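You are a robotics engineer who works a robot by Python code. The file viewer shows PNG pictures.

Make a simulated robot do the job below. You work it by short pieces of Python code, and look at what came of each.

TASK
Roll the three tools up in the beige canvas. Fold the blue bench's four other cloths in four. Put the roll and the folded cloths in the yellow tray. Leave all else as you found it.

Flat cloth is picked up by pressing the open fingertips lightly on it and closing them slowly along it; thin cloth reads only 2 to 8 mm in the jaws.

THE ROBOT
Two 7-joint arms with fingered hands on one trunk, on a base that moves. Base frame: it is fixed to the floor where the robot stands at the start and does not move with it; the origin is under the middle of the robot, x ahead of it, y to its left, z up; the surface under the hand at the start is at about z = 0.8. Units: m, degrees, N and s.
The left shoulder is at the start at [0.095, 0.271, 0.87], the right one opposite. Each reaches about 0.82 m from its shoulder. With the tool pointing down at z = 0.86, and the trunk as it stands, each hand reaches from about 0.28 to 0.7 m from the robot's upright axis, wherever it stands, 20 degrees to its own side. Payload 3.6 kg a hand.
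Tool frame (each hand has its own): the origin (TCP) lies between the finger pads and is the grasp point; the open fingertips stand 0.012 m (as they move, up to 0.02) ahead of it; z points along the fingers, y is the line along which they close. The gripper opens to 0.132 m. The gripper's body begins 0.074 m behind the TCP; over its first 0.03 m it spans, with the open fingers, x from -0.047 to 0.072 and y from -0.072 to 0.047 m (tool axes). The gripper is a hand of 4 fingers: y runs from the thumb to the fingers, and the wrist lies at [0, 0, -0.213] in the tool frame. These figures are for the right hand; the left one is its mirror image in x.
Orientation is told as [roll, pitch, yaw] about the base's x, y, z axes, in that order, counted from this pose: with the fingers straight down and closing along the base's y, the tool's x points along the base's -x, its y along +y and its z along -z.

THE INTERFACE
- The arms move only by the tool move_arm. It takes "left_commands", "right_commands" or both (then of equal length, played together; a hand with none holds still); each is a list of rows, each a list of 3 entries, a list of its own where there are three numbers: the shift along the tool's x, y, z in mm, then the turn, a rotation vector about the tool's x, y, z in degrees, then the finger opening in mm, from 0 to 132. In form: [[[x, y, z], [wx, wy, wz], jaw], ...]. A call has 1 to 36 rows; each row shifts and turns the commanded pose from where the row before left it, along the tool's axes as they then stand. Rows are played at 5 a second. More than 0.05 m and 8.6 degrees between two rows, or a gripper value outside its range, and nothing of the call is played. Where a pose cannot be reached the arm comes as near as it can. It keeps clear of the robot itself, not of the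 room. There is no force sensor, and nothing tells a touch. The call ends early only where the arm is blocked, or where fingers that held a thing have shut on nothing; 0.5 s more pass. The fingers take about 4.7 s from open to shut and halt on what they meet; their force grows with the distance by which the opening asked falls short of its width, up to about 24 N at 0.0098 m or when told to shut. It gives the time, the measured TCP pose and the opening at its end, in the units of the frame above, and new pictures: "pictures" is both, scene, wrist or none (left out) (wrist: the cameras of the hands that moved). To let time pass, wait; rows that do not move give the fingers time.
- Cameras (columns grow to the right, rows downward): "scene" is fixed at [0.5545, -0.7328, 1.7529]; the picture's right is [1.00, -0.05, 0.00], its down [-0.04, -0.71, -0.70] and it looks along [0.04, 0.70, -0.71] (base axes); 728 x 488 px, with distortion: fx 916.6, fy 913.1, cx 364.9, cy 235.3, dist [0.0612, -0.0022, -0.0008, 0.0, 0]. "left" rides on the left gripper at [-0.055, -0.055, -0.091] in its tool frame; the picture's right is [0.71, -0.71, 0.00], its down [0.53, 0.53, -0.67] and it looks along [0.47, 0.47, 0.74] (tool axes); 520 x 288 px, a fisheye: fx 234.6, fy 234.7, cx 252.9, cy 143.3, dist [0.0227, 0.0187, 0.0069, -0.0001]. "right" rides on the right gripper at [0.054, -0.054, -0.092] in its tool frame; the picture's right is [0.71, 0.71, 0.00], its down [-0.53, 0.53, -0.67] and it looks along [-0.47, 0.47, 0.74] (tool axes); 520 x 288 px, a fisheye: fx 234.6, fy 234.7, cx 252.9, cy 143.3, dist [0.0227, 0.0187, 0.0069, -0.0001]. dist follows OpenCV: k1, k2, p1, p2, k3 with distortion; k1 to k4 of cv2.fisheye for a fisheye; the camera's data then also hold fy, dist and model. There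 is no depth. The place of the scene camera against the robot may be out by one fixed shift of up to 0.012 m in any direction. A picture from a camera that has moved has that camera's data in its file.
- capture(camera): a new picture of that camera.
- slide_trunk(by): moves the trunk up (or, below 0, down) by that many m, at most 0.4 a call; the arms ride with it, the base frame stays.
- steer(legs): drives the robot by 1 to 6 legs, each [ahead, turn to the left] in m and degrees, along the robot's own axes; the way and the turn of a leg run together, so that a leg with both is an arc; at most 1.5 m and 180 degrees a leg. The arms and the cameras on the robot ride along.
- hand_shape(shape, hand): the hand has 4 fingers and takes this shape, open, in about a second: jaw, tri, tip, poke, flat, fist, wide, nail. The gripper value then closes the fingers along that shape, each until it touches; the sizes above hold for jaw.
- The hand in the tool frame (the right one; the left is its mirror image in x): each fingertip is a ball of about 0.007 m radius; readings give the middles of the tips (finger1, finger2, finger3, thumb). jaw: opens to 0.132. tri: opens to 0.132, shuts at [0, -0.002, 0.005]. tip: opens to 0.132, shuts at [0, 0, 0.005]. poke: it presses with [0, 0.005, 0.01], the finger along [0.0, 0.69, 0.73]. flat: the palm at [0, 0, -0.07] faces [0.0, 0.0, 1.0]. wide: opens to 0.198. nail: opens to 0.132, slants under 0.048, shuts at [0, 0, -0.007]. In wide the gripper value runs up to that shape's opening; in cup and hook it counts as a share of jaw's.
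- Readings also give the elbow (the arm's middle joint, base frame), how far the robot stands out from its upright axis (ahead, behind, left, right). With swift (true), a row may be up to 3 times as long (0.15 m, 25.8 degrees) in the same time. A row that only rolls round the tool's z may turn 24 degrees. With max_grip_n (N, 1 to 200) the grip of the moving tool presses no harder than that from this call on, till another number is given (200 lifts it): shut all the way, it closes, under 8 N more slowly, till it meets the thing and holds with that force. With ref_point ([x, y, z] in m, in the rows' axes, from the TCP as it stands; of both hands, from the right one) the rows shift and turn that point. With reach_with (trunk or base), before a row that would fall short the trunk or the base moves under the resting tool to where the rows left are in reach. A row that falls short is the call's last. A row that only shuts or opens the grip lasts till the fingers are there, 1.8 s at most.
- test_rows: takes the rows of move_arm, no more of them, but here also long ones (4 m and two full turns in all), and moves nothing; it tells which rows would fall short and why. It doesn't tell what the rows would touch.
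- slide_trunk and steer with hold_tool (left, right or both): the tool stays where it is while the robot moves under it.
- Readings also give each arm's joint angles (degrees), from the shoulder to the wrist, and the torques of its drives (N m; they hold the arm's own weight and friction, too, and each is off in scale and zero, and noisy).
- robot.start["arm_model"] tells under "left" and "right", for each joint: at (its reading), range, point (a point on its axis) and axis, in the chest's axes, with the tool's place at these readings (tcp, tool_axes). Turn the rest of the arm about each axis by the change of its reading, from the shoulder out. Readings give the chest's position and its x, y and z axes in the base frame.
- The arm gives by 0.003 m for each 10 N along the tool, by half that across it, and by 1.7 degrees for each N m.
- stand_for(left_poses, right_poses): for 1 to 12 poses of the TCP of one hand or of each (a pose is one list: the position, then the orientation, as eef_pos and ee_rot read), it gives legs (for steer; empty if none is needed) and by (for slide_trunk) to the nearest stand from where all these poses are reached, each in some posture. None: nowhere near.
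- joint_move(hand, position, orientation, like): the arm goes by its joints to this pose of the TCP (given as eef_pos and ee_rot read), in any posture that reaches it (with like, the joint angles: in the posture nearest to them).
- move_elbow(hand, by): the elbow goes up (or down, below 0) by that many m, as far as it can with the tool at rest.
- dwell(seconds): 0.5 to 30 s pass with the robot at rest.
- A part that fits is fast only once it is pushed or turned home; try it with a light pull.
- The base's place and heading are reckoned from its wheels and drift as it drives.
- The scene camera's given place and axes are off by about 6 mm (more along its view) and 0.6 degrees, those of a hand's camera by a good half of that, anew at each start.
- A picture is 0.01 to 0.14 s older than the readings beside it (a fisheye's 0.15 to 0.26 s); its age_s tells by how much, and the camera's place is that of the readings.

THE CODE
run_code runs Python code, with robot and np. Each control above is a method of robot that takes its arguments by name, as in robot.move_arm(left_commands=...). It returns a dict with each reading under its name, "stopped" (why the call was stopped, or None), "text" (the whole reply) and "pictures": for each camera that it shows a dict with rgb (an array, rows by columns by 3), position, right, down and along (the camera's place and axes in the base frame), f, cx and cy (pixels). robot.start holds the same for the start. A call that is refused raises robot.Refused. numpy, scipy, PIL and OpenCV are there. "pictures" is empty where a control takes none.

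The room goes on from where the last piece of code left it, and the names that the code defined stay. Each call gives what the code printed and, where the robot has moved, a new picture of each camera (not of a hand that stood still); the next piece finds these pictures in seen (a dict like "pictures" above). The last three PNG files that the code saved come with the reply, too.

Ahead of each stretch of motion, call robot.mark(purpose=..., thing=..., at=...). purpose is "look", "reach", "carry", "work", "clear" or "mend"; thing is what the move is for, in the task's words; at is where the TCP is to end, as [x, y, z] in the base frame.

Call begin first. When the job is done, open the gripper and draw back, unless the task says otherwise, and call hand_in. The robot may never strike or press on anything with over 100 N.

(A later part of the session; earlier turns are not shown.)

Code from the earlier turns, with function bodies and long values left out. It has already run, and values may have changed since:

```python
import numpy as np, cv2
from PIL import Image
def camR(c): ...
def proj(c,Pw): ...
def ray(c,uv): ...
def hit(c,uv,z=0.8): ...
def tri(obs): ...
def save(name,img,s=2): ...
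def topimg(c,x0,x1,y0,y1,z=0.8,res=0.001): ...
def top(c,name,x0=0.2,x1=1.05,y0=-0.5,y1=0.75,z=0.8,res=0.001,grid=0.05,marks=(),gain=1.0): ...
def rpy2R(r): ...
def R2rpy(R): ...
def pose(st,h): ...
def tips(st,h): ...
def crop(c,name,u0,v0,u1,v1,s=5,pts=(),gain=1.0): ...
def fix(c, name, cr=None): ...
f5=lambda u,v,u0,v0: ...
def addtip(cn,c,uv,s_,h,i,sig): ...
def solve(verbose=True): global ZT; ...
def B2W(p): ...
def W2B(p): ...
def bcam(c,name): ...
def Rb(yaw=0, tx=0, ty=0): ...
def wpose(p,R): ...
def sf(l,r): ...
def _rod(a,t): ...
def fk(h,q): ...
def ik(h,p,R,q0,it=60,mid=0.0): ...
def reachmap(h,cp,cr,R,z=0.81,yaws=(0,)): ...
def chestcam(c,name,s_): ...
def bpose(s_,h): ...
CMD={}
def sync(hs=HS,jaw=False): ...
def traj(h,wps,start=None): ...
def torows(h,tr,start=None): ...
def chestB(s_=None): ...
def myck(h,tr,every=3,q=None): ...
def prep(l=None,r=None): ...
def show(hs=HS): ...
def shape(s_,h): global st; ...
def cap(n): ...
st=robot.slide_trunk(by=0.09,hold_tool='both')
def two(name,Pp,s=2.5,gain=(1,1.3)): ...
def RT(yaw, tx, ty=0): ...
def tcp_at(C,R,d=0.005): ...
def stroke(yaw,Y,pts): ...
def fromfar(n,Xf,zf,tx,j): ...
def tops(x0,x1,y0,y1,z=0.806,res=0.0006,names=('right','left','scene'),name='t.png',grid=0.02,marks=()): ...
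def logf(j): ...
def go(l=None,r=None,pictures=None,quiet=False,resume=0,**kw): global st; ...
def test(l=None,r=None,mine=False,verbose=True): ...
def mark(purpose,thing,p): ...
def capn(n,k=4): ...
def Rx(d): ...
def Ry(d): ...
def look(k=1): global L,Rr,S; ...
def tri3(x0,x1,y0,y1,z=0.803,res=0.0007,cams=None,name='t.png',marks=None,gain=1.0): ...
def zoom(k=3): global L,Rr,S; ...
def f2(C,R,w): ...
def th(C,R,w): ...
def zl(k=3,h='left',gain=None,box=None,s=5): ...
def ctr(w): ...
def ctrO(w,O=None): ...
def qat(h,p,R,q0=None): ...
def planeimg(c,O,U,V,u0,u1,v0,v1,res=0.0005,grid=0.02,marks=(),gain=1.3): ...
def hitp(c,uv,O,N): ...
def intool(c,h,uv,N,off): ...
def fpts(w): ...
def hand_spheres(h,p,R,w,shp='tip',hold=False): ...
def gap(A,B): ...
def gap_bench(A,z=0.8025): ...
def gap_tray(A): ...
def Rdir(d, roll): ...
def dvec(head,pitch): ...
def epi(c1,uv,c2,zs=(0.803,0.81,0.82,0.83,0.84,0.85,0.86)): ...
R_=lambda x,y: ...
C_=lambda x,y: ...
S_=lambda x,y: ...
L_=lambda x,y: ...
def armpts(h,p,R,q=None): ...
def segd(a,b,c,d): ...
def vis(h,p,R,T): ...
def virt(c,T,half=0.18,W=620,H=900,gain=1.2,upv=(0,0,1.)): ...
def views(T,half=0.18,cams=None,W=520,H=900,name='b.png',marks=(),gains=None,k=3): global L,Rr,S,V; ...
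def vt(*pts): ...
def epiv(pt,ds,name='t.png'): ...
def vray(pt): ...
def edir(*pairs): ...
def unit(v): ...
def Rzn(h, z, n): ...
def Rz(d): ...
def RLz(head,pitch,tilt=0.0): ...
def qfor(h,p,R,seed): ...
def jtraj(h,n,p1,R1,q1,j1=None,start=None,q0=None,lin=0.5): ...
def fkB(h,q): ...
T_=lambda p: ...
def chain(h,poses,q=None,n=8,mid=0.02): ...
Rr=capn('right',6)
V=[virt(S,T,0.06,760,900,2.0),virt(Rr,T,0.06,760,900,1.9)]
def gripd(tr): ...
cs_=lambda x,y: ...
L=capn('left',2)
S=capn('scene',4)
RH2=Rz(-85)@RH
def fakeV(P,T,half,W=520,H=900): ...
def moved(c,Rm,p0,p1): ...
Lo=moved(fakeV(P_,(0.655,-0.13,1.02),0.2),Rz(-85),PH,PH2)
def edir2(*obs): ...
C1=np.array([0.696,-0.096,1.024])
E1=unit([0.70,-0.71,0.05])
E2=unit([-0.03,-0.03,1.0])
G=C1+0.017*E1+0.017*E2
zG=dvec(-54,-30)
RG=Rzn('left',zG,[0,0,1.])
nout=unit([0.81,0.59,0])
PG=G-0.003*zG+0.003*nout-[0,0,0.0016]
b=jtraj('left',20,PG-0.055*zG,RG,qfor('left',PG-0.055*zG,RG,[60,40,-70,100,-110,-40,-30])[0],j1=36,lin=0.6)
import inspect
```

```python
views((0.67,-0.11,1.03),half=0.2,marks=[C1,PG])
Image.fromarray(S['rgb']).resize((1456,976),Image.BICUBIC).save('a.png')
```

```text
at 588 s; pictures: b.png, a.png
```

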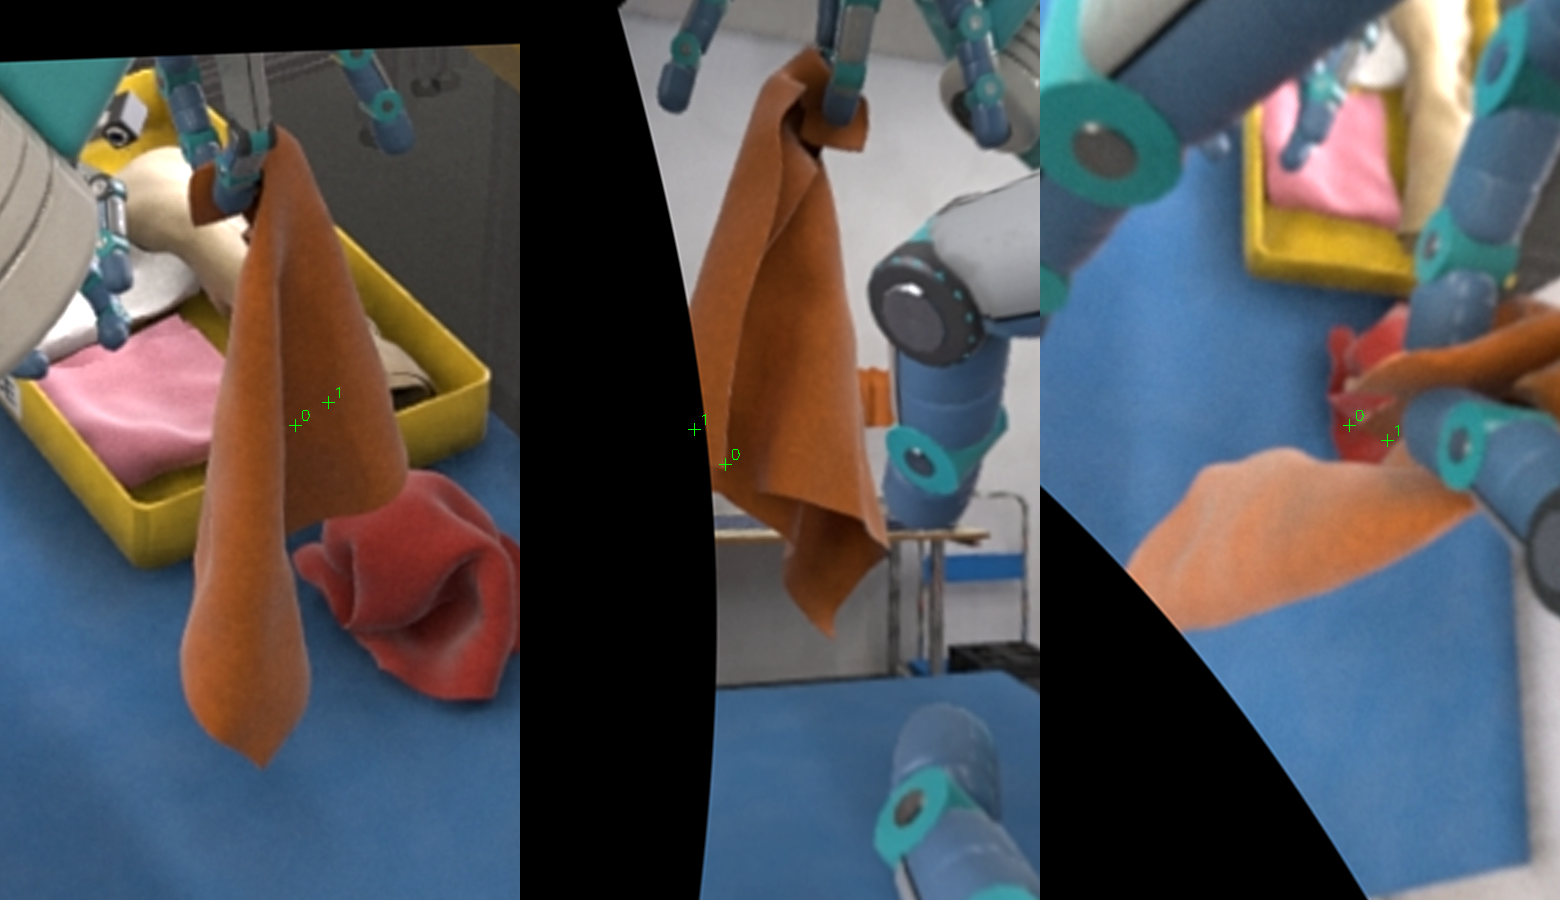

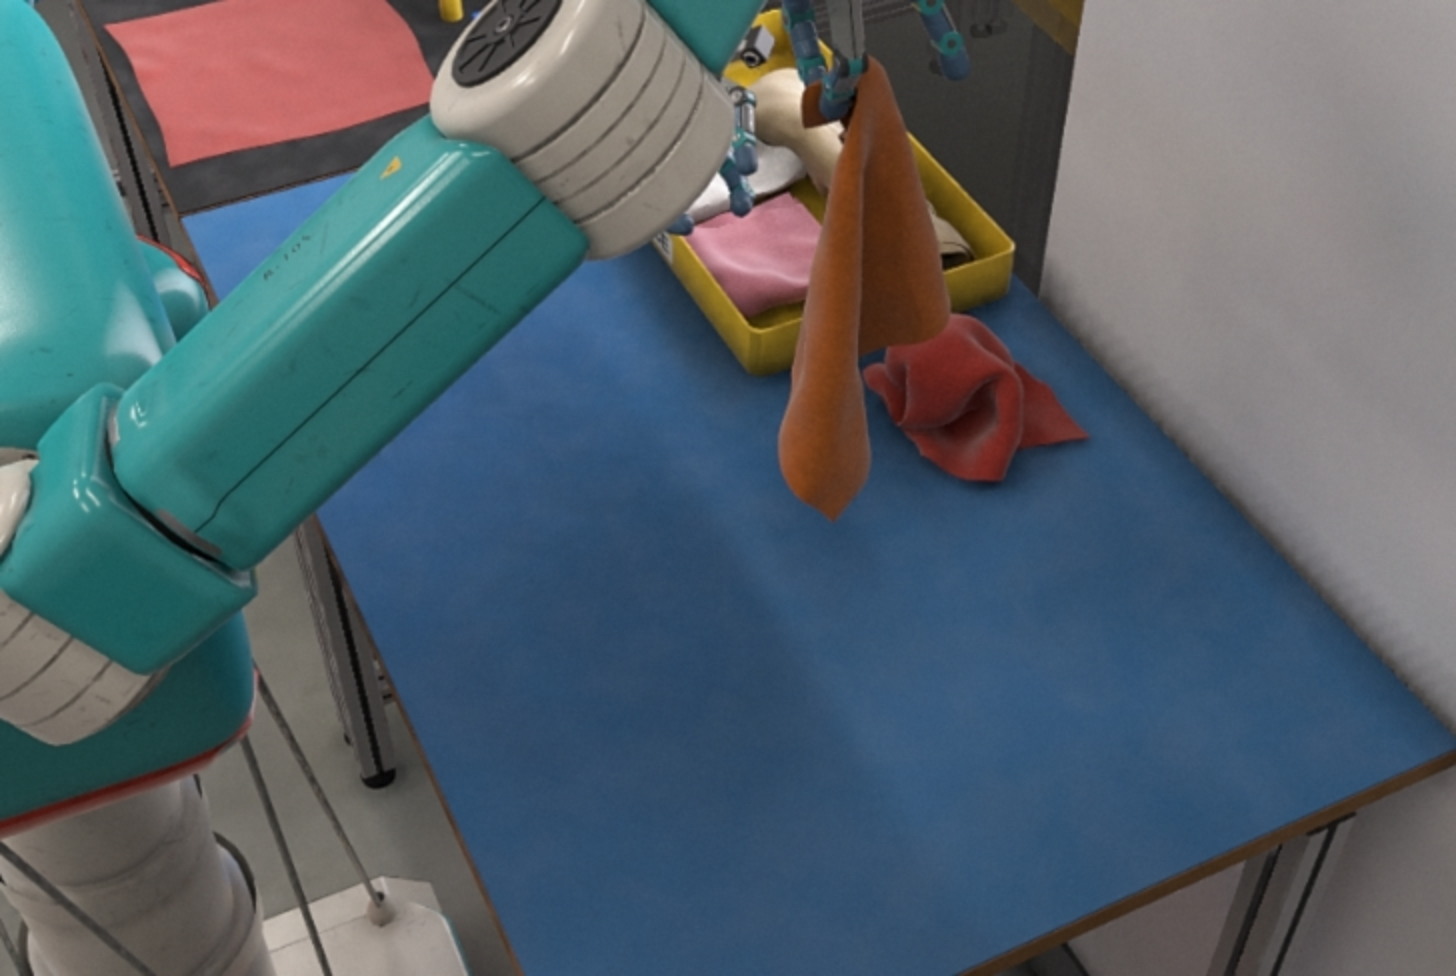

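```python
t_=test(l=b,mine=True)
for i,(p,R,j) in enumerate(b):
    A=hand_spheres('left',p,R,j,'jaw'); Bq=hand_spheres('right',CMD['right'][0],CMD['right'][1],12,'tip',True)
    print(i,np.round(p,3),'bench %.3f tray %.3f other %.3f'%(gap_bench(A),gap_tray(A),gap(A,Bq)), 'wrist',np.round(p-0.213*R[:,2],3))
```

```text
left rows 20 max step 9.3 mm 6.8 deg
l 0 [0.657 0.061 0.996] [ 75.  57. -79.  92. -13.  36. -49.] elbow [0.44 0.46 1.13] 
l 3 [0.668 0.045 0.983] [ 76.  56. -81.  96. -21.  24. -51.] elbow [0.44 0.45 1.13] 
l 6 [0.682 0.023 0.974] [ 78.  54. -85. 100. -31.   7. -55.] elbow [0.45 0.44 1.13] 
l 9 [ 0.693 -0.002  0.974] [ 76.  49. -86. 102. -40. -12. -64.] elbow [0.46 0.42 1.11] 
l 12 [ 0.696 -0.027  0.983] [ 68.  42. -81. 100. -55. -24. -73.] elbow [0.46 0.4  1.06] 
l 15 [ 0.692 -0.049  0.997] [ 60.  34. -76.  94. -79. -33. -72.] elbow [0.45 0.37 1.01] 
l 18 [ 0.683 -0.063  1.009] [ 59.  28. -77.  86. -94. -44. -68.] elbow [0.45 0.34 0.99] 
l 19 [ 0.68  -0.066  1.011] [ 59.  26. -78.  84. -97. -47. -67.] elbow [0.46 0.34 0.99] 
every row is in reach
left fingertips at the last pose, as now bent (base frame): [[0.661, 0.215, 1.034], [0.679, 0.203, 0.997], [0.658, 0.167, 0.997], [0.639, 0.179, 1.034]]
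0 [0.657 0.061 0.996] bench 0.156 tray 0.106 other 0.216 wrist [0.644 0.264 1.059]
1 [0.661 0.057 0.992] bench 0.151 tray 0.106 other 0.214 wrist [0.64  0.258 1.059]
2 [0.664 0.051 0.988] bench 0.145 tray 0.105 other 0.211 wrist [0.635 0.25  1.059]
3 [0.668 0.045 0.983] bench 0.140 tray 0.099 other 0.208 wrist [0.629 0.241 1.058]
4 [0.673 0.038 0.979] bench 0.134 tray 0.091 other 0.205 wrist [0.623 0.231 1.055]
5 [0.677 0.031 0.976] bench 0.129 tray 0.083 other 0.201 wrist [0.615 0.221 1.051]
6 [0.682 0.023 0.974] bench 0.125 tray 0.076 other 0.197 wrist [0.608 0.21  1.045]
7 [0.686 0.015 0.973] bench 0.122 tray 0.071 other 0.193 wrist [0.6   0.199 1.037]
8 [0.69  0.007 0.973] bench 0.119 tray 0.067 other 0.187 wrist [0.593 0.188 1.028]
9 [ 0.693 -0.002  0.974] bench 0.118 tray 0.067 other 0.181 wrist [0.586 0.177 1.017]
10 [ 0.695 -0.011  0.976] bench 0.119 tray 0.070 other 0.176 wrist [0.58  0.166 1.005]
11 [ 0.696 -0.019  0.979] bench 0.120 tray 0.075 other 0.171 wrist [0.575 0.155 0.992]
12 [ 0.696 -0.027  0.983] bench 0.121 tray 0.081 other 0.167 wrist [0.571 0.145 0.979]
13 [ 0.696 -0.035  0.988] bench 0.107 tray 0.086 other 0.163 wrist [0.568 0.134 0.965]
14 [ 0.694 -0.042  0.992] bench 0.093 tray 0.087 other 0.161 wrist [0.567 0.124 0.952]
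15 [ 0.692 -0.049  0.997] bench 0.079 tray 0.087 other 0.159 wrist [0.567 0.114 0.94 ]
16 [ 0.689 -0.054  1.001] bench 0.067 tray 0.081 other 0.157 wrist [0.567 0.105 0.929]
17 [ 0.686 -0.059  1.005] bench 0.057 tray 0.075 other 0.153 wrist [0.569 0.097 0.919]
18 [ 0.683 -0.063  1.009] bench 0.048 tray 0.071 other 0.149 wrist [0.57  0.089 0.911]
19 [ 0.68  -0.066  1.011] bench 0.041 tray 0.067 other 0.146 wrist [0.572 0.083 0.905]
at 588 s; pictures: scene
```

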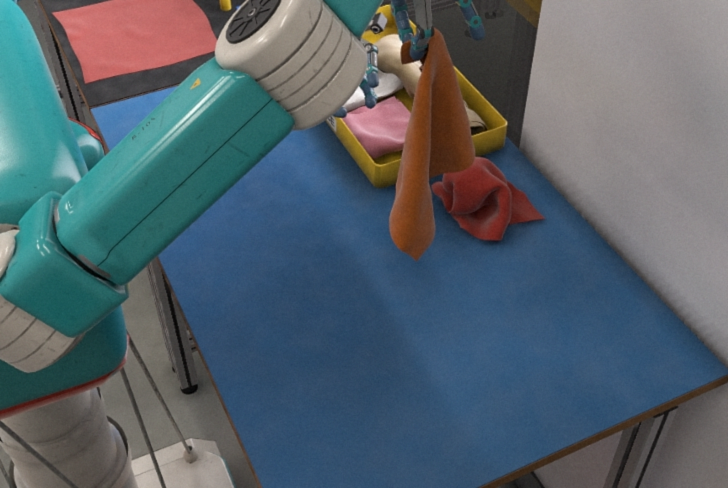

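```python
mark('reach','orange cloth',PG)
go(l=b)
views(tuple(C1),half=0.10,marks=[C1,PG],H=700)
```

```text
t 592.4
left p [ 0.6808 -0.0662  1.0129] err mm [ 0.4 -0.   1.7] deg [-0.2 -0.4 -0.1] w 0.0356 jaw q [ 58.  26. -75.  84. -99. -45. -67.] tau [13.81, 1.46, 5.15, 1.2, -0.26, -0.58, 0.09]
at 592 s; pictures: scene, left, b.png
```

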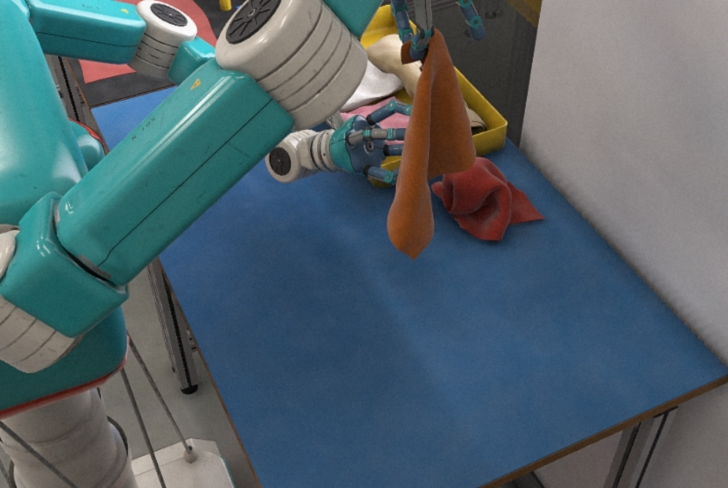

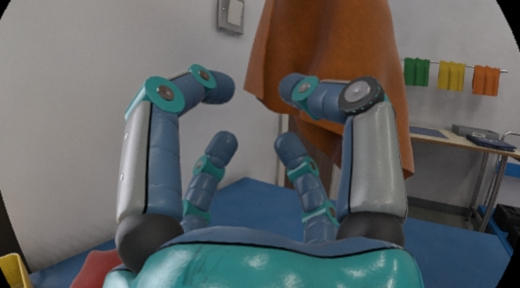

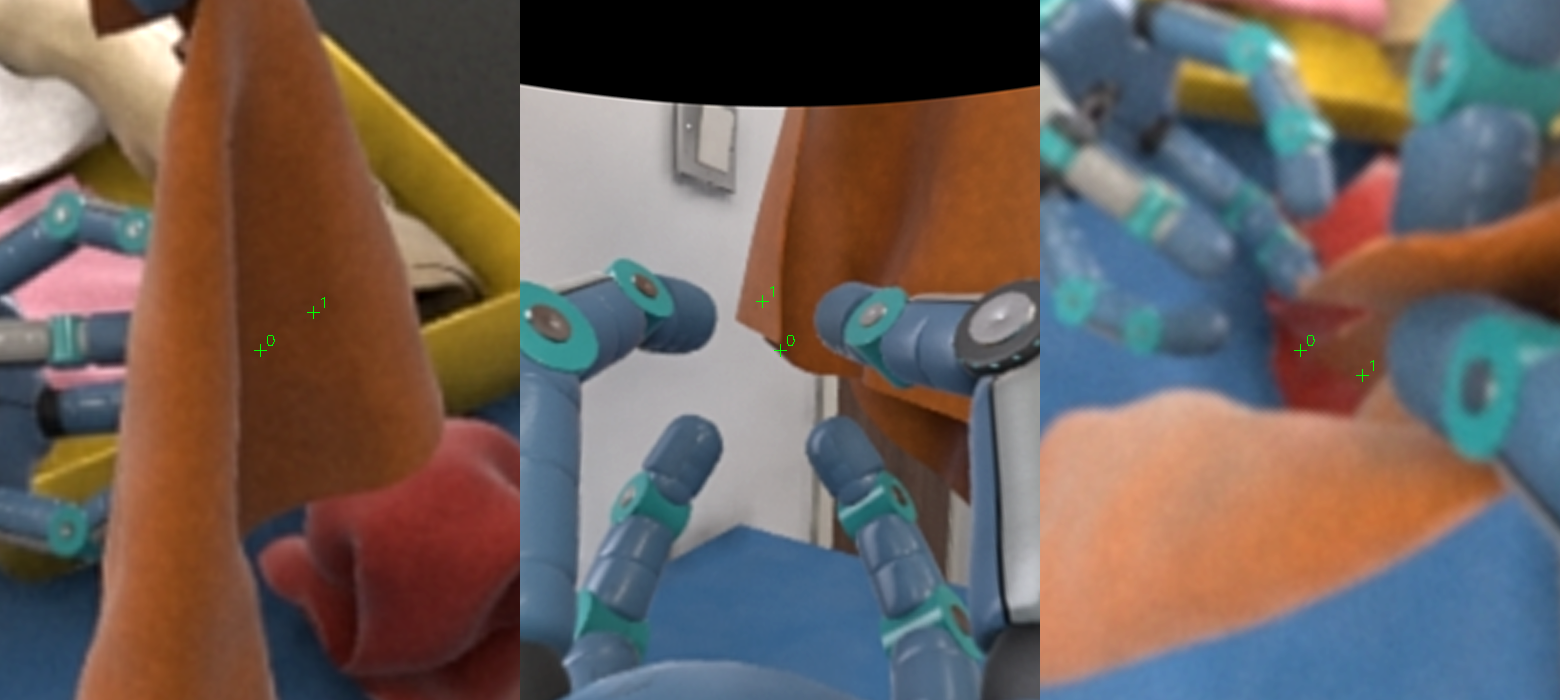

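```python
V0=V
def slot(h,p,R,w):
    r=w/2000+0.007
    return [p+R@np.array(v) for v in ([r,0,0.005],[0,r,0.005],[-r,0,0.005],[0,-r,0.005])]
views(tuple(C1+[0,0,0.01]),half=0.055,cams=(L,Rr),gains=(1.7,1.5),W=780,H=780,marks=[C1,PG]+slot('left',PG+[0,0,0.0017],RG,30))
```

```text
at 592 s; pictures: b.png
```

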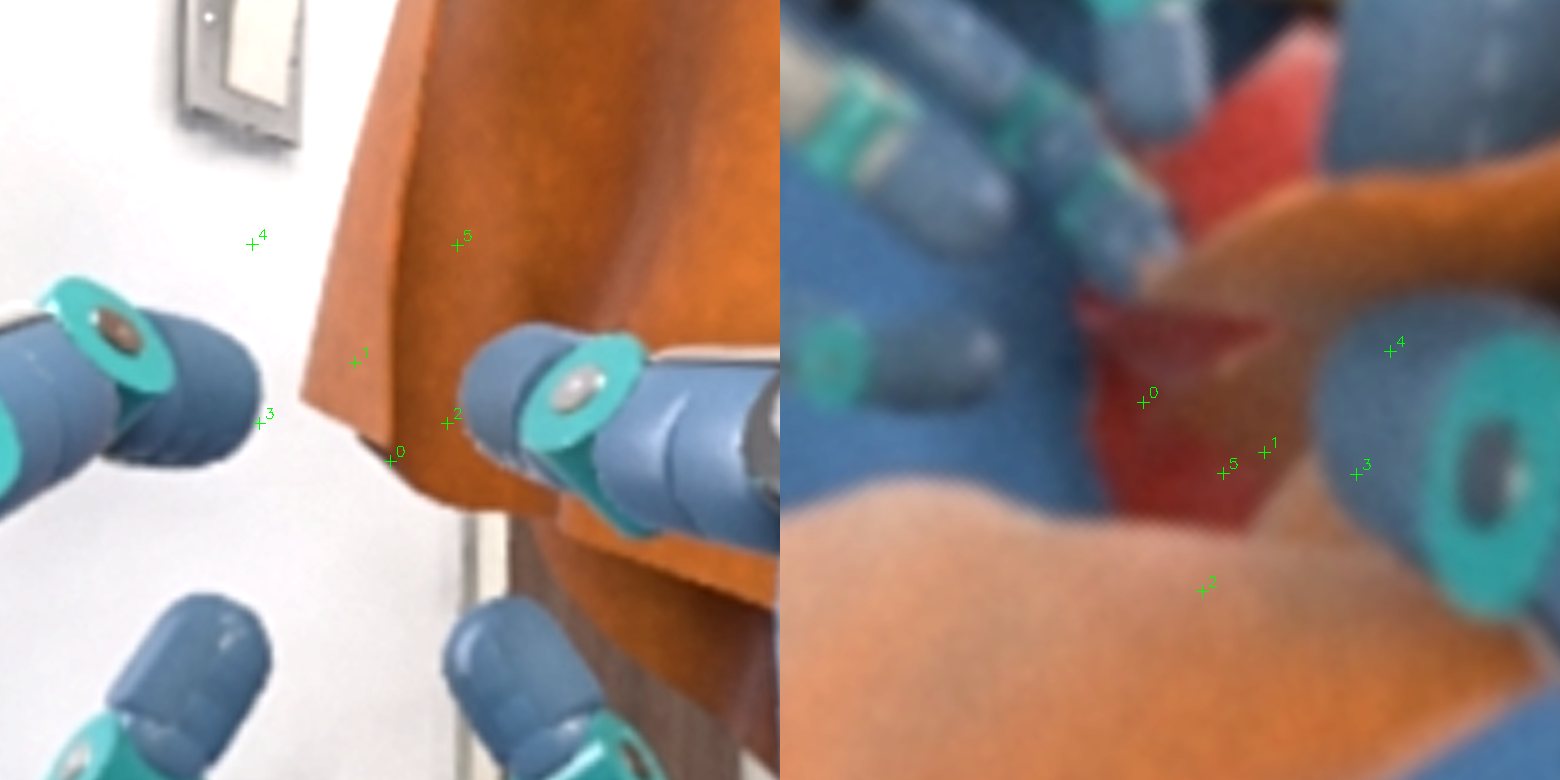

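```python
mark('reach','orange cloth',PG)
go(l=[(2,PG-0.03*zG,RG,30),(3,PG,RG,29)])
views(tuple(C1+[0,0,0.01]),half=0.06,marks=[C1,PG],H=600,k=2)
```

```text
t 593.9
left p [ 0.7087 -0.1049  1.0402] err mm [ 0.4 -0.2  1.5] deg [-0.1 -0.3  0. ] w 0.0277 jaw q [ 64.  19. -74.  76. -98. -42. -65.] tau [15.51, 1.16, 5.03, 0.92, -0.27, -0.6, 0.13]
at 594 s; pictures: scene, left, b.png
```

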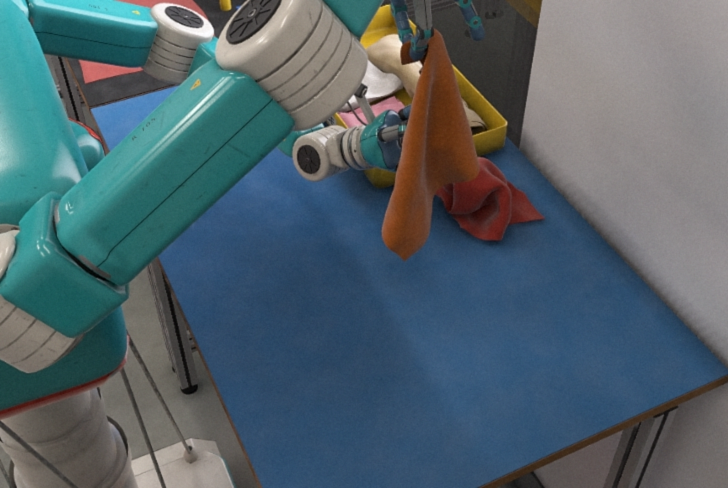

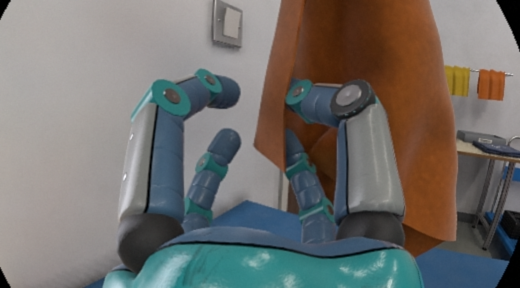

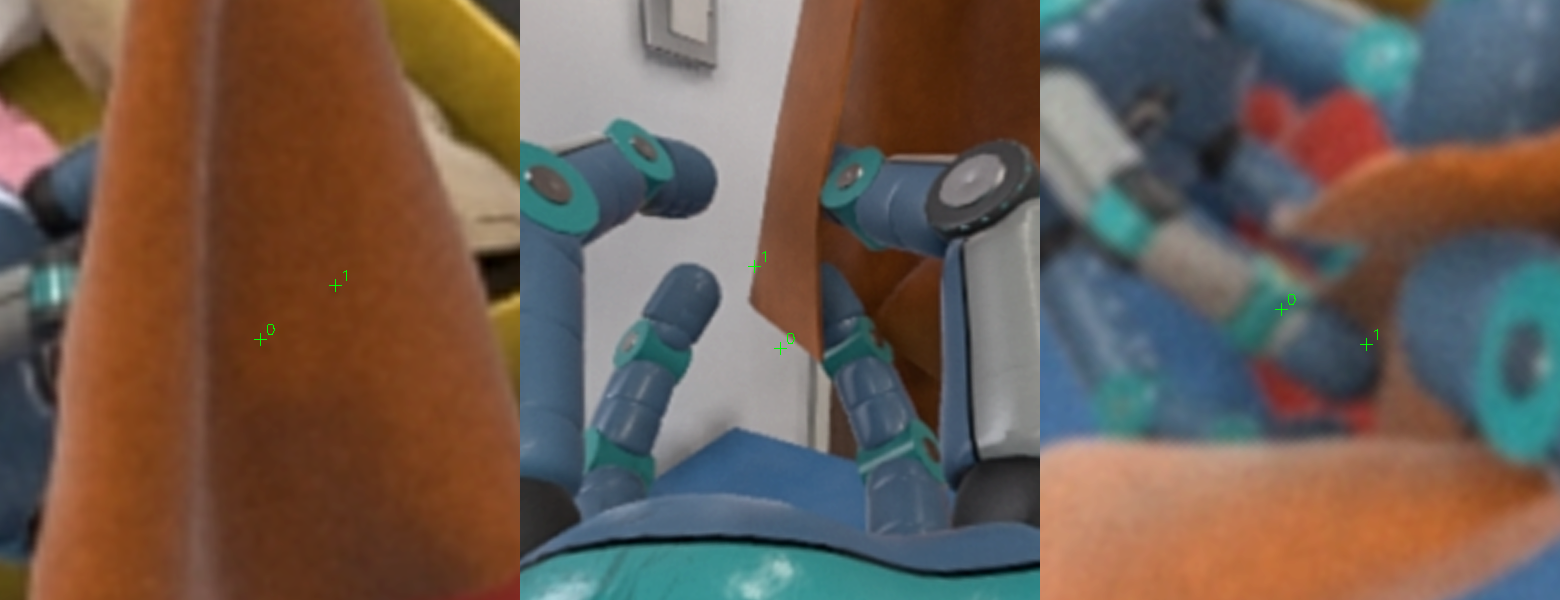

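```python
go(l=[(1,None,None,0)],max_grip_n=24)
views(tuple(C1+[0,0,0.01]),half=0.06,marks=[C1,PG],H=600,k=2)
```

```text
t 596.4
left p [ 0.7086 -0.1048  1.0402] err mm [ 0.3 -0.1  1.5] deg [-0.1 -0.3  0. ] w 0.0 jaw q [ 64.  19. -74.  76. -98. -42. -65.] tau [15.01, 1.17, 5.35, 1.38, -0.13, -0.51, 0.06]
at 599 s; pictures: scene, left, b.png
```

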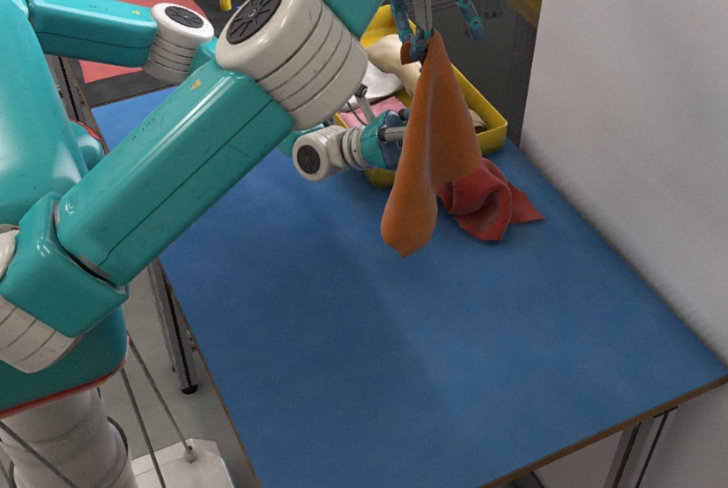

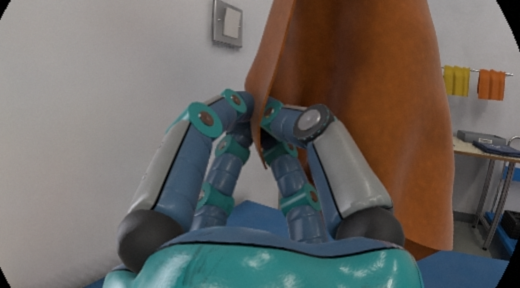

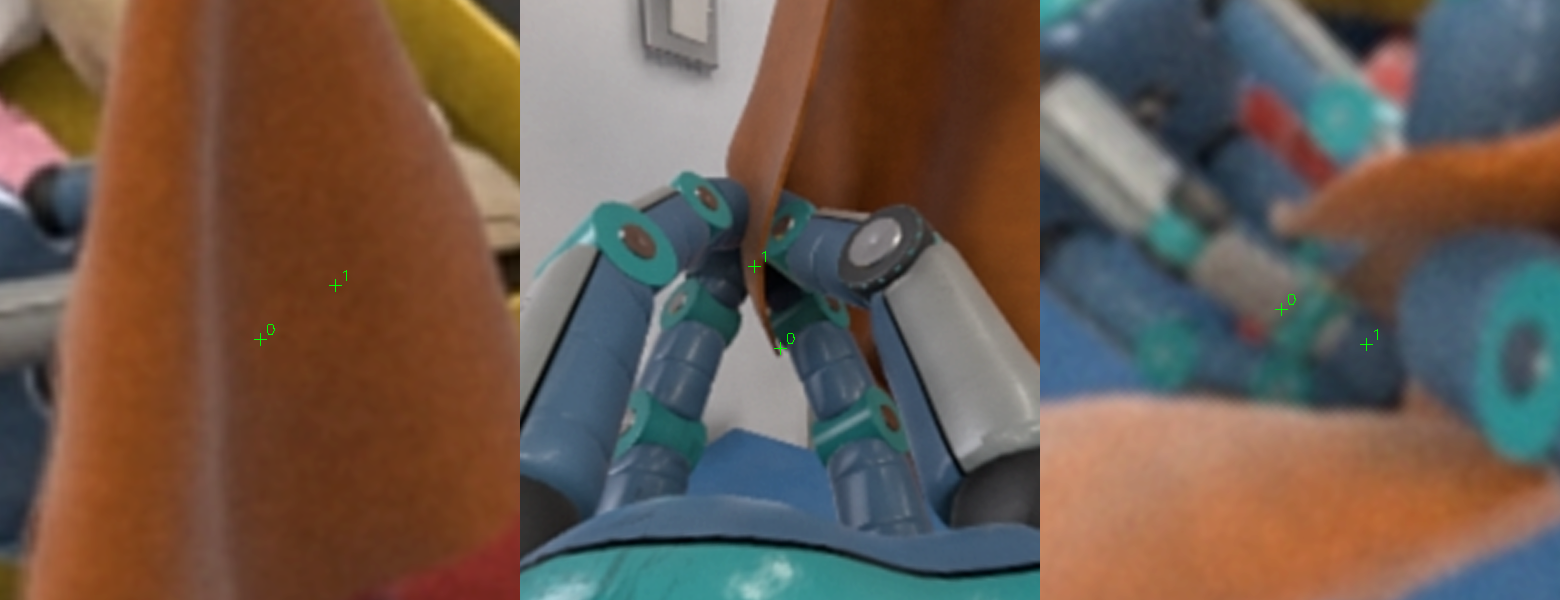

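```python
show()
print(st['t'],CMD['left'][0],CMD['left'][2],CMD['right'][0],CMD['right'][2])
print(np.round(W2B(tips(st,'left')),4))
views(tuple(PG),half=0.04,marks=[PG],H=700,W=520,k=3)
```

```text
left p [ 0.7086 -0.1048  1.0402] err mm [ 0.3 -0.1  1.5] deg [-0.1 -0.3  0. ] w 0.0 jaw q [ 64.  19. -74.  76. -98. -42. -65.] tau [15.01, 1.17, 5.35, 1.38, -0.13, -0.51, 0.06]
right p [ 0.6452 -0.1205  1.1903] err mm [ 0.2 -0.5  0.3] deg [ 0.  -0.   0.2] w 0.0123 tip q [ 126.   33.  -92.   59.  118. -108.  -35.] tau [14.78, 5.5, 3.84, -1.71, -0.15, -0.15, -0.12]
596.4 [ 0.7083 -0.1047  1.0387] 0.0 [ 0.645 -0.12   1.19 ] 0.0
[[ 0.7153 -0.1041  1.048 ]
 [ 0.7169 -0.109   1.0407]
 [ 0.7098 -0.1121  1.0407]
 [ 0.7083 -0.1105  1.0471]]
at 599 s; pictures: b.png
```

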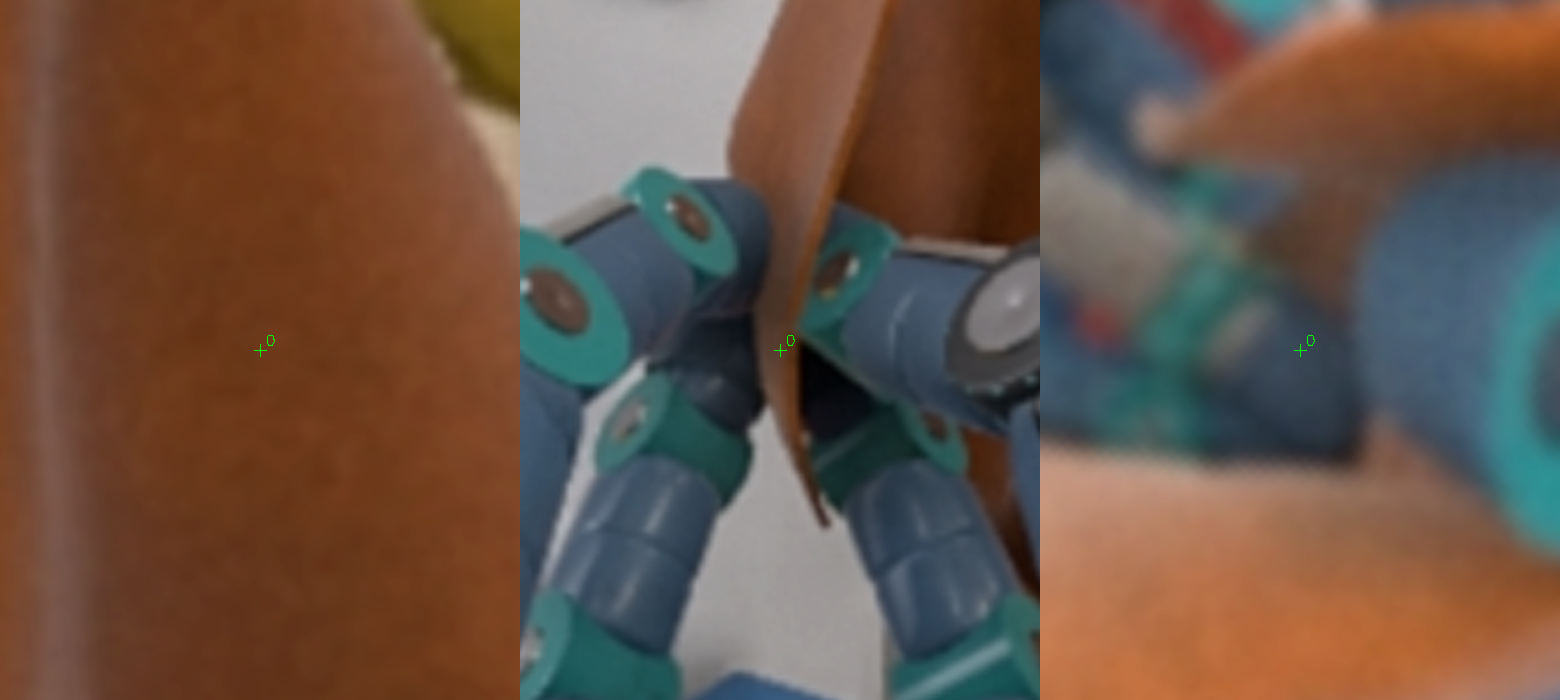

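```python
print(np.round(RH2,2)); print(np.round(Rb(-45,10,-30),2), 'cam dir',np.round(Rb(-45,10,-30)@unit([-1,-1,0]),2))
ql=np.array(st['left_joint angles']); qr=np.array(st['right_joint angles'])
for p_ in [(0.62,0.02,1.15),(0.635,0.01,1.15),(0.60,0.03,1.15),(0.58,0.03,1.15)]:
  for R_ in [(-45,10,-30),(-35,10,-30),(-45,20,-30),(-45,10,-40)]:
    for seed in ([75,58,-79,91,-11,60,-130],[100,40,-79,70,-120,-90,-30]):
        q,e=qfor('left',p_,Rb(*R_),seed); print(p_,R_,np.round(q),round(e,4))
```

```text
[[-1.    0.09  0.02]
 [ 0.08  0.97 -0.21]
 [-0.04 -0.2  -0.98]]
[[-0.67  0.73  0.17]
 [ 0.58  0.64 -0.5 ]
 [-0.47 -0.23 -0.85]] cam dir [-0.04 -0.87  0.5 ]
(0.62, 0.02, 1.15) (-45, 10, -30) [ 129.   51. -103.   94.  -41.   51.  -81.] 0.0
(0.62, 0.02, 1.15) (-45, 10, -30) [ 154.   34. -146.   92. -163.  -44.   56.] 0.0
(0.62, 0.02, 1.15) (-35, 10, -30) [ 131.   51. -106.   94.  -38.   50.  -73.] 0.0003
(0.62, 0.02, 1.15) (-35, 10, -30) [ 154.   34. -146.   93. -163.  -44.   66.] 0.0002
(0.62, 0.02, 1.15) (-45, 20, -30) [ 136.   52. -111.  102.  -49.   39.  -74.] 0.0
(0.62, 0.02, 1.15) (-45, 20, -30) [ 159.   35. -146.  101. -164.  -30.   54.] 0.0001
(0.62, 0.02, 1.15) (-45, 10, -40) [ 124.   56. -101.   98.  -38.   43.  -85.] 0.0
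(0.62, 0.02, 1.15) (-45, 10, -40) [ 151.   40. -144.   97. -156.  -39.   46.] 0.0
(0.635, 0.01, 1.15) (-45, 10, -30) [ 128.   48. -103.   89.  -40.   52.  -83.] 0.0
(0.635, 0.01, 1.15) (-45, 10, -30) [ 152.   31. -146.   88. -162.  -46.   56.] 0.0003
(0.635, 0.01, 1.15) (-35, 10, -30) [ 130.   48. -106.   89.  -37.   51.  -75.] 0.0002
(0.635, 0.01, 1.15) (-35, 10, -30) [ 152.   31. -146.   88. -162.  -46.   66.] 0.0001
(0.635, 0.01, 1.15) (-45, 20, -30) [ 135.   50. -111.   98.  -47.   39.  -76.] 0.0
(0.635, 0.01, 1.15) (-45, 20, -30) [ 157.   32. -147.   97. -161.  -31.   53.] 0.0001
(0.635, 0.01, 1.15) (-45, 10, -40) [ 123.   53. -101.   93.  -37.   44.  -87.] 0.0
(0.635, 0.01, 1.15) (-45, 10, -40) [ 149.   37. -144.   92. -154.  -41.   46.] 0.0
(0.6, 0.03, 1.15) (-45, 10, -30) [ 130.   54. -104.   99.  -42.   50.  -79.] 0.0001
(0.6, 0.03, 1.15) (-45, 10, -30) [ 157.   36. -147.   98. -163.  -42.   55.] 0.0
(0.6, 0.03, 1.15) (-35, 10, -30) [ 132.   54. -107.   99.  -39.   49.  -71.] 0.0
(0.6, 0.03, 1.15) (-35, 10, -30) [ 157.   36. -146.   98. -164.  -42.   66.] 0.0002
(0.6, 0.03, 1.15) (-45, 20, -30) [ 138.   55. -112.  108.  -50.   38.  -71.] 0.0
(0.6, 0.03, 1.15) (-45, 20, -30) [ 161.   37. -147.  107. -164.  -28.   54.] 0.0
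(0.6, 0.03, 1.15) (-45, 10, -40) [ 125.   59. -101.  103.  -39.   42.  -83.] 0.0
(0.6, 0.03, 1.15) (-45, 10, -40) [ 153.   43. -144.  102. -157.  -37.   46.] 0.0001
(0.58, 0.03, 1.15) (-45, 10, -30) [ 132.   56. -104.  104.  -43.   48.  -76.] 0.0002
(0.58, 0.03, 1.15) (-45, 10, -30) [ 160.   37. -147.  103. -163.  -40.   56.] 0.0
(0.58, 0.03, 1.15) (-35, 10, -30) [ 135.   56. -107.  104.  -40.   47.  -68.] 0.0
(0.58, 0.03, 1.15) (-35, 10, -30) [ 160.   38. -146.  103. -164.  -40.   67.] 0.0003
(0.58, 0.03, 1.15) (-45, 20, -30) [ 141.   57. -113.  112.  -51.   36.  -68.] 0.0
(0.58, 0.03, 1.15) (-45, 20, -30) [ 164.   38. -147.  111. -164.  -26.   55.] 0.0
(0.58, 0.03, 1.15) (-45, 10, -40) [ 128.   61. -102.  108.  -40.   40.  -80.] 0.0001
(0.58, 0.03, 1.15) (-45, 10, -40) [ 156.   44. -145.  107. -156.  -35.   46.] 0.0002
at 599 s; pictures: none, as the robot has not moved
```

```python
PL=np.array([0.60,0.025,1.15]); RL=Rb(-45,10,-30)
q1,e=qfor('left',PL,RL,[130,54,-104,99,-42,50,-79])
a=jtraj('left',24,PL,RL,q1,0,lin=0.8)
PR=np.array([0.592,-0.15,1.15]); RR=Rb(90,4,22)
r_=traj('right',[(12,(0.622,-0.165,1.195),Rb(40,2,5),0),(12,PR,RR,0)])
t_=test(l=a,r=r_,mine=True)
for i in range(24):
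    A=hand_spheres('left',a[i][0],a[i][1],0,'jaw'); Bq=hand_spheres('right',r_[i][0],r_[i][1],12,'tip',False)
    print(i,np.round(a[i][0],3),np.round(r_[i][0],3),'d %.3f'%np.linalg.norm(a[i][0]-r_[i][0]),'bench %.3f other %.3f'%(gap_bench(A),gap(A,Bq)), 'edge dir in L tool',np.round(a[i][1].T@unit(r_[i][0]-a[i][0]),2))
print('E2 in tool',np.round(RG.T@E2,2))
```

```text
left rows 24 max step 11.3 mm 5.1 deg
l 0 [ 0.707 -0.103  1.041] [ 64.  21. -74.  78. -96. -40. -66.] elbow [0.47 0.3  1.  ] 
l 3 [ 0.699 -0.096  1.052] [ 68.  29. -75.  86. -90. -29. -71.] elbow [0.48 0.34 1.03] 
l 6 [ 0.688 -0.084  1.065] [ 73.  37. -75.  95. -76. -15. -82.] elbow [0.48 0.37 1.08] 
l 9 [ 0.675 -0.068  1.08 ] [ 91.  46. -88. 101. -55.  -9. -89.] elbow [0.48 0.38 1.18] 
l 12 [ 0.659 -0.047  1.096] [ 109.   50. -101.  104.  -48.    1.  -86.] elbow [0.46 0.38 1.27] 
l 15 [ 0.641 -0.024  1.113] [ 119.   53. -104.  104.  -50.   17.  -78.] elbow [0.43 0.38 1.31] 
l 18 [ 0.624 -0.002  1.13 ] [121.  54. -98. 103. -53.  35. -73.] elbow [0.43 0.38 1.32] 
l 21 [0.608 0.016 1.143] [120.  55. -91. 100. -55.  51. -71.] elbow [0.42 0.38 1.32] 
l 23 [0.6   0.025 1.15 ] [119.  55. -88.  99. -55.  58. -70.] elbow [0.43 0.38 1.32] 
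right rows 24 max step 6.3 mm 4.8 deg
r 0 [ 0.644 -0.122  1.19 ] [ 126.   34.  -92.   61.  118. -107.  -37.] elbow [ 0.45 -0.29  1.34] 
r 3 [ 0.639 -0.135  1.192] [ 125.   40.  -90.   67.  119. -103.  -46.] elbow [ 0.44 -0.32  1.34] 
r 6 [ 0.633 -0.15   1.193] [ 123.   46.  -87.   73.  119. -101.  -56.] elbow [ 0.44 -0.35  1.34] 
r 9 [ 0.626 -0.162  1.195] [121.  51. -84.  77. 121. -99. -68.] elbow [ 0.43 -0.38  1.33] 
r 12 [ 0.62  -0.165  1.194] [119.  54. -81.  80. 121. -97. -79.] elbow [ 0.43 -0.4   1.32] 
r 15 [ 0.611 -0.162  1.185] [115.  58. -76.  87. 120. -93. -89.] elbow [ 0.43 -0.42  1.31] 
r 18 [ 0.602 -0.156  1.169] [110.  60. -72.  93. 119. -88. -99.] elbow [ 0.43 -0.44  1.29] 
r 21 [ 0.595 -0.152  1.155] [ 104.   62.  -67.   98.  119.  -85. -110.] elbow [ 0.43 -0.46  1.27] 
r 23 [ 0.592 -0.15   1.15 ] [ 101.   63.  -64.   99.  118.  -84. -116.] elbow [ 0.43 -0.46  1.26] 
every row is in reach
left fingertips at the last pose, as now bent (base frame): [[0.555, 0.243, 1.149], [0.552, 0.25, 1.143], [0.544, 0.247, 1.144], [0.547, 0.241, 1.147]]
right fingertips at the last pose, as now bent (base frame): [[0.632, 0.019, 1.118], [0.601, 0.081, 1.149], [0.578, 0.149, 1.175], [0.612, 0.087, 1.148]]
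0 [ 0.707 -0.103  1.041] [ 0.644 -0.122  1.19 ] d 0.163 bench 0.078 other 0.123 edge dir in L tool [-0.36 -0.88  0.32]
1 [ 0.704 -0.101  1.044] [ 0.643 -0.126  1.191] d 0.161 bench 0.090 other 0.121 edge dir in L tool [-0.36 -0.88  0.32]
2 [ 0.702 -0.099  1.048] [ 0.641 -0.13   1.191] d 0.159 bench 0.104 other 0.118 edge dir in L tool [-0.36 -0.88  0.32]
3 [ 0.699 -0.096  1.052] [ 0.639 -0.135  1.192] d 0.157 bench 0.120 other 0.117 edge dir in L tool [-0.36 -0.88  0.32]
4 [ 0.696 -0.093  1.056] [ 0.637 -0.14   1.192] d 0.156 bench 0.138 other 0.115 edge dir in L tool [-0.36 -0.87  0.33]
5 [ 0.692 -0.089  1.06 ] [ 0.635 -0.145  1.193] d 0.155 bench 0.157 other 0.115 edge dir in L tool [-0.36 -0.87  0.33]
6 [ 0.688 -0.084  1.065] [ 0.633 -0.15   1.193] d 0.154 bench 0.179 other 0.115 edge dir in L tool [-0.37 -0.86  0.34]
7 [ 0.684 -0.079  1.07 ] [ 0.631 -0.155  1.194] d 0.155 bench 0.201 other 0.115 edge dir in L tool [-0.38 -0.86  0.35]
8 [ 0.679 -0.074  1.075] [ 0.629 -0.159  1.194] d 0.155 bench 0.224 other 0.113 edge dir in L tool [-0.4  -0.85  0.35]
9 [ 0.675 -0.068  1.08 ] [ 0.626 -0.162  1.195] d 0.156 bench 0.239 other 0.108 edge dir in L tool [-0.42 -0.84  0.35]
10 [ 0.669 -0.061  1.085] [ 0.624 -0.164  1.195] d 0.157 bench 0.247 other 0.103 edge dir in L tool [-0.44 -0.83  0.35]
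11 [ 0.664 -0.054  1.091] [ 0.622 -0.165  1.195] d 0.158 bench 0.256 other 0.097 edge dir in L tool [-0.46 -0.82  0.34]
12 [ 0.659 -0.047  1.096] [ 0.62  -0.165  1.194] d 0.158 bench 0.265 other 0.092 edge dir in L tool [-0.48 -0.81  0.34]
13 [ 0.653 -0.039  1.102] [ 0.617 -0.164  1.192] d 0.158 bench 0.274 other 0.086 edge dir in L tool [-0.5  -0.8   0.33]
14 [ 0.647 -0.032  1.108] [ 0.614 -0.163  1.189] d 0.158 bench 0.283 other 0.079 edge dir in L tool [-0.51 -0.79  0.34]
15 [ 0.641 -0.024  1.113] [ 0.611 -0.162  1.185] d 0.158 bench 0.293 other 0.073 edge dir in L tool [-0.52 -0.78  0.35]
16 [ 0.635 -0.016  1.119] [ 0.608 -0.16   1.18 ] d 0.158 bench 0.302 other 0.068 edge dir in L tool [-0.52 -0.77  0.37]
17 [ 0.629 -0.009  1.124] [ 0.605 -0.158  1.175] d 0.160 bench 0.309 other 0.065 edge dir in L tool [-0.52 -0.76  0.39]
18 [ 0.624 -0.002  1.13 ] [ 0.602 -0.156  1.169] d 0.161 bench 0.314 other 0.063 edge dir in L tool [-0.52 -0.75  0.41]
19 [0.618 0.005 1.135] [ 0.6   -0.155  1.164] d 0.163 bench 0.319 other 0.062 edge dir in L tool [-0.52 -0.74  0.43]
20 [0.613 0.011 1.139] [ 0.597 -0.153  1.16 ] d 0.166 bench 0.324 other 0.063 edge dir in L tool [-0.53 -0.72  0.45]
21 [0.608 0.016 1.143] [ 0.595 -0.152  1.155] d 0.169 bench 0.328 other 0.066 edge dir in L tool [-0.53 -0.7   0.47]
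22 [0.604 0.021 1.147] [ 0.593 -0.151  1.152] d 0.172 bench 0.332 other 0.067 edge dir in L tool [-0.54 -0.69  0.48]
23 [0.6   0.025 1.15 ] [ 0.592 -0.15   1.15 ] d 0.175 bench 0.335 other 0.069 edge dir in L tool [-0.55 -0.68  0.49]
E2 in tool [-0.58 -0.64  0.51]
at 599 s; pictures: scene
```

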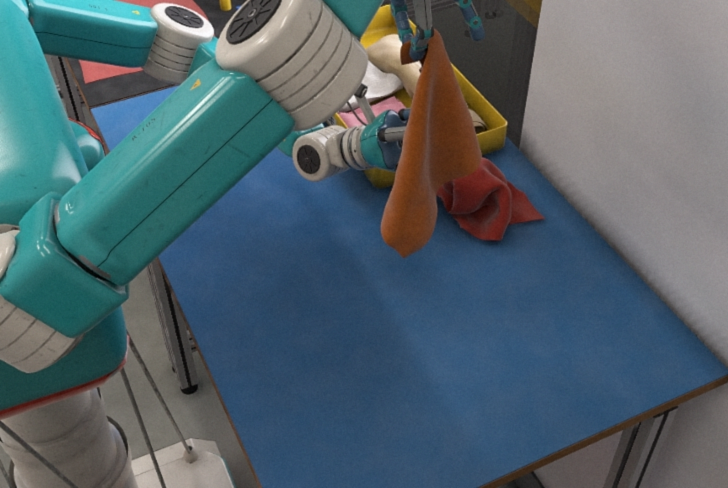

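```python
mark('work','orange cloth',PL)
go(l=a,r=r_)
views((0.596,-0.065,1.05),half=0.19,H=800,k=2)
```

```text
t 603.9
left p [0.5998 0.0251 1.1517] err mm [-0.2  0.1  1.7] deg [-0.1 -0.4  0.1] w 0.0 jaw q [ 133.   53. -108.   99.  -39.   48.  -80.] tau [11.88, 2.31, 4.25, -4.12, -0.02, -0.39, 0.1]
right p [ 0.5918 -0.15    1.1504] err mm [-0.2 -0.   0.4] deg [ 0.1 -0.1 -0.4] w 0.0123 tip q [ 103.   64.  -67.  100.  120.  -82. -116.] tau [13.52, 3.3, 5.26, -1.31, 0.01, 0.21, -0.06]
at 605 s; pictures: scene, right, left, b.png
```

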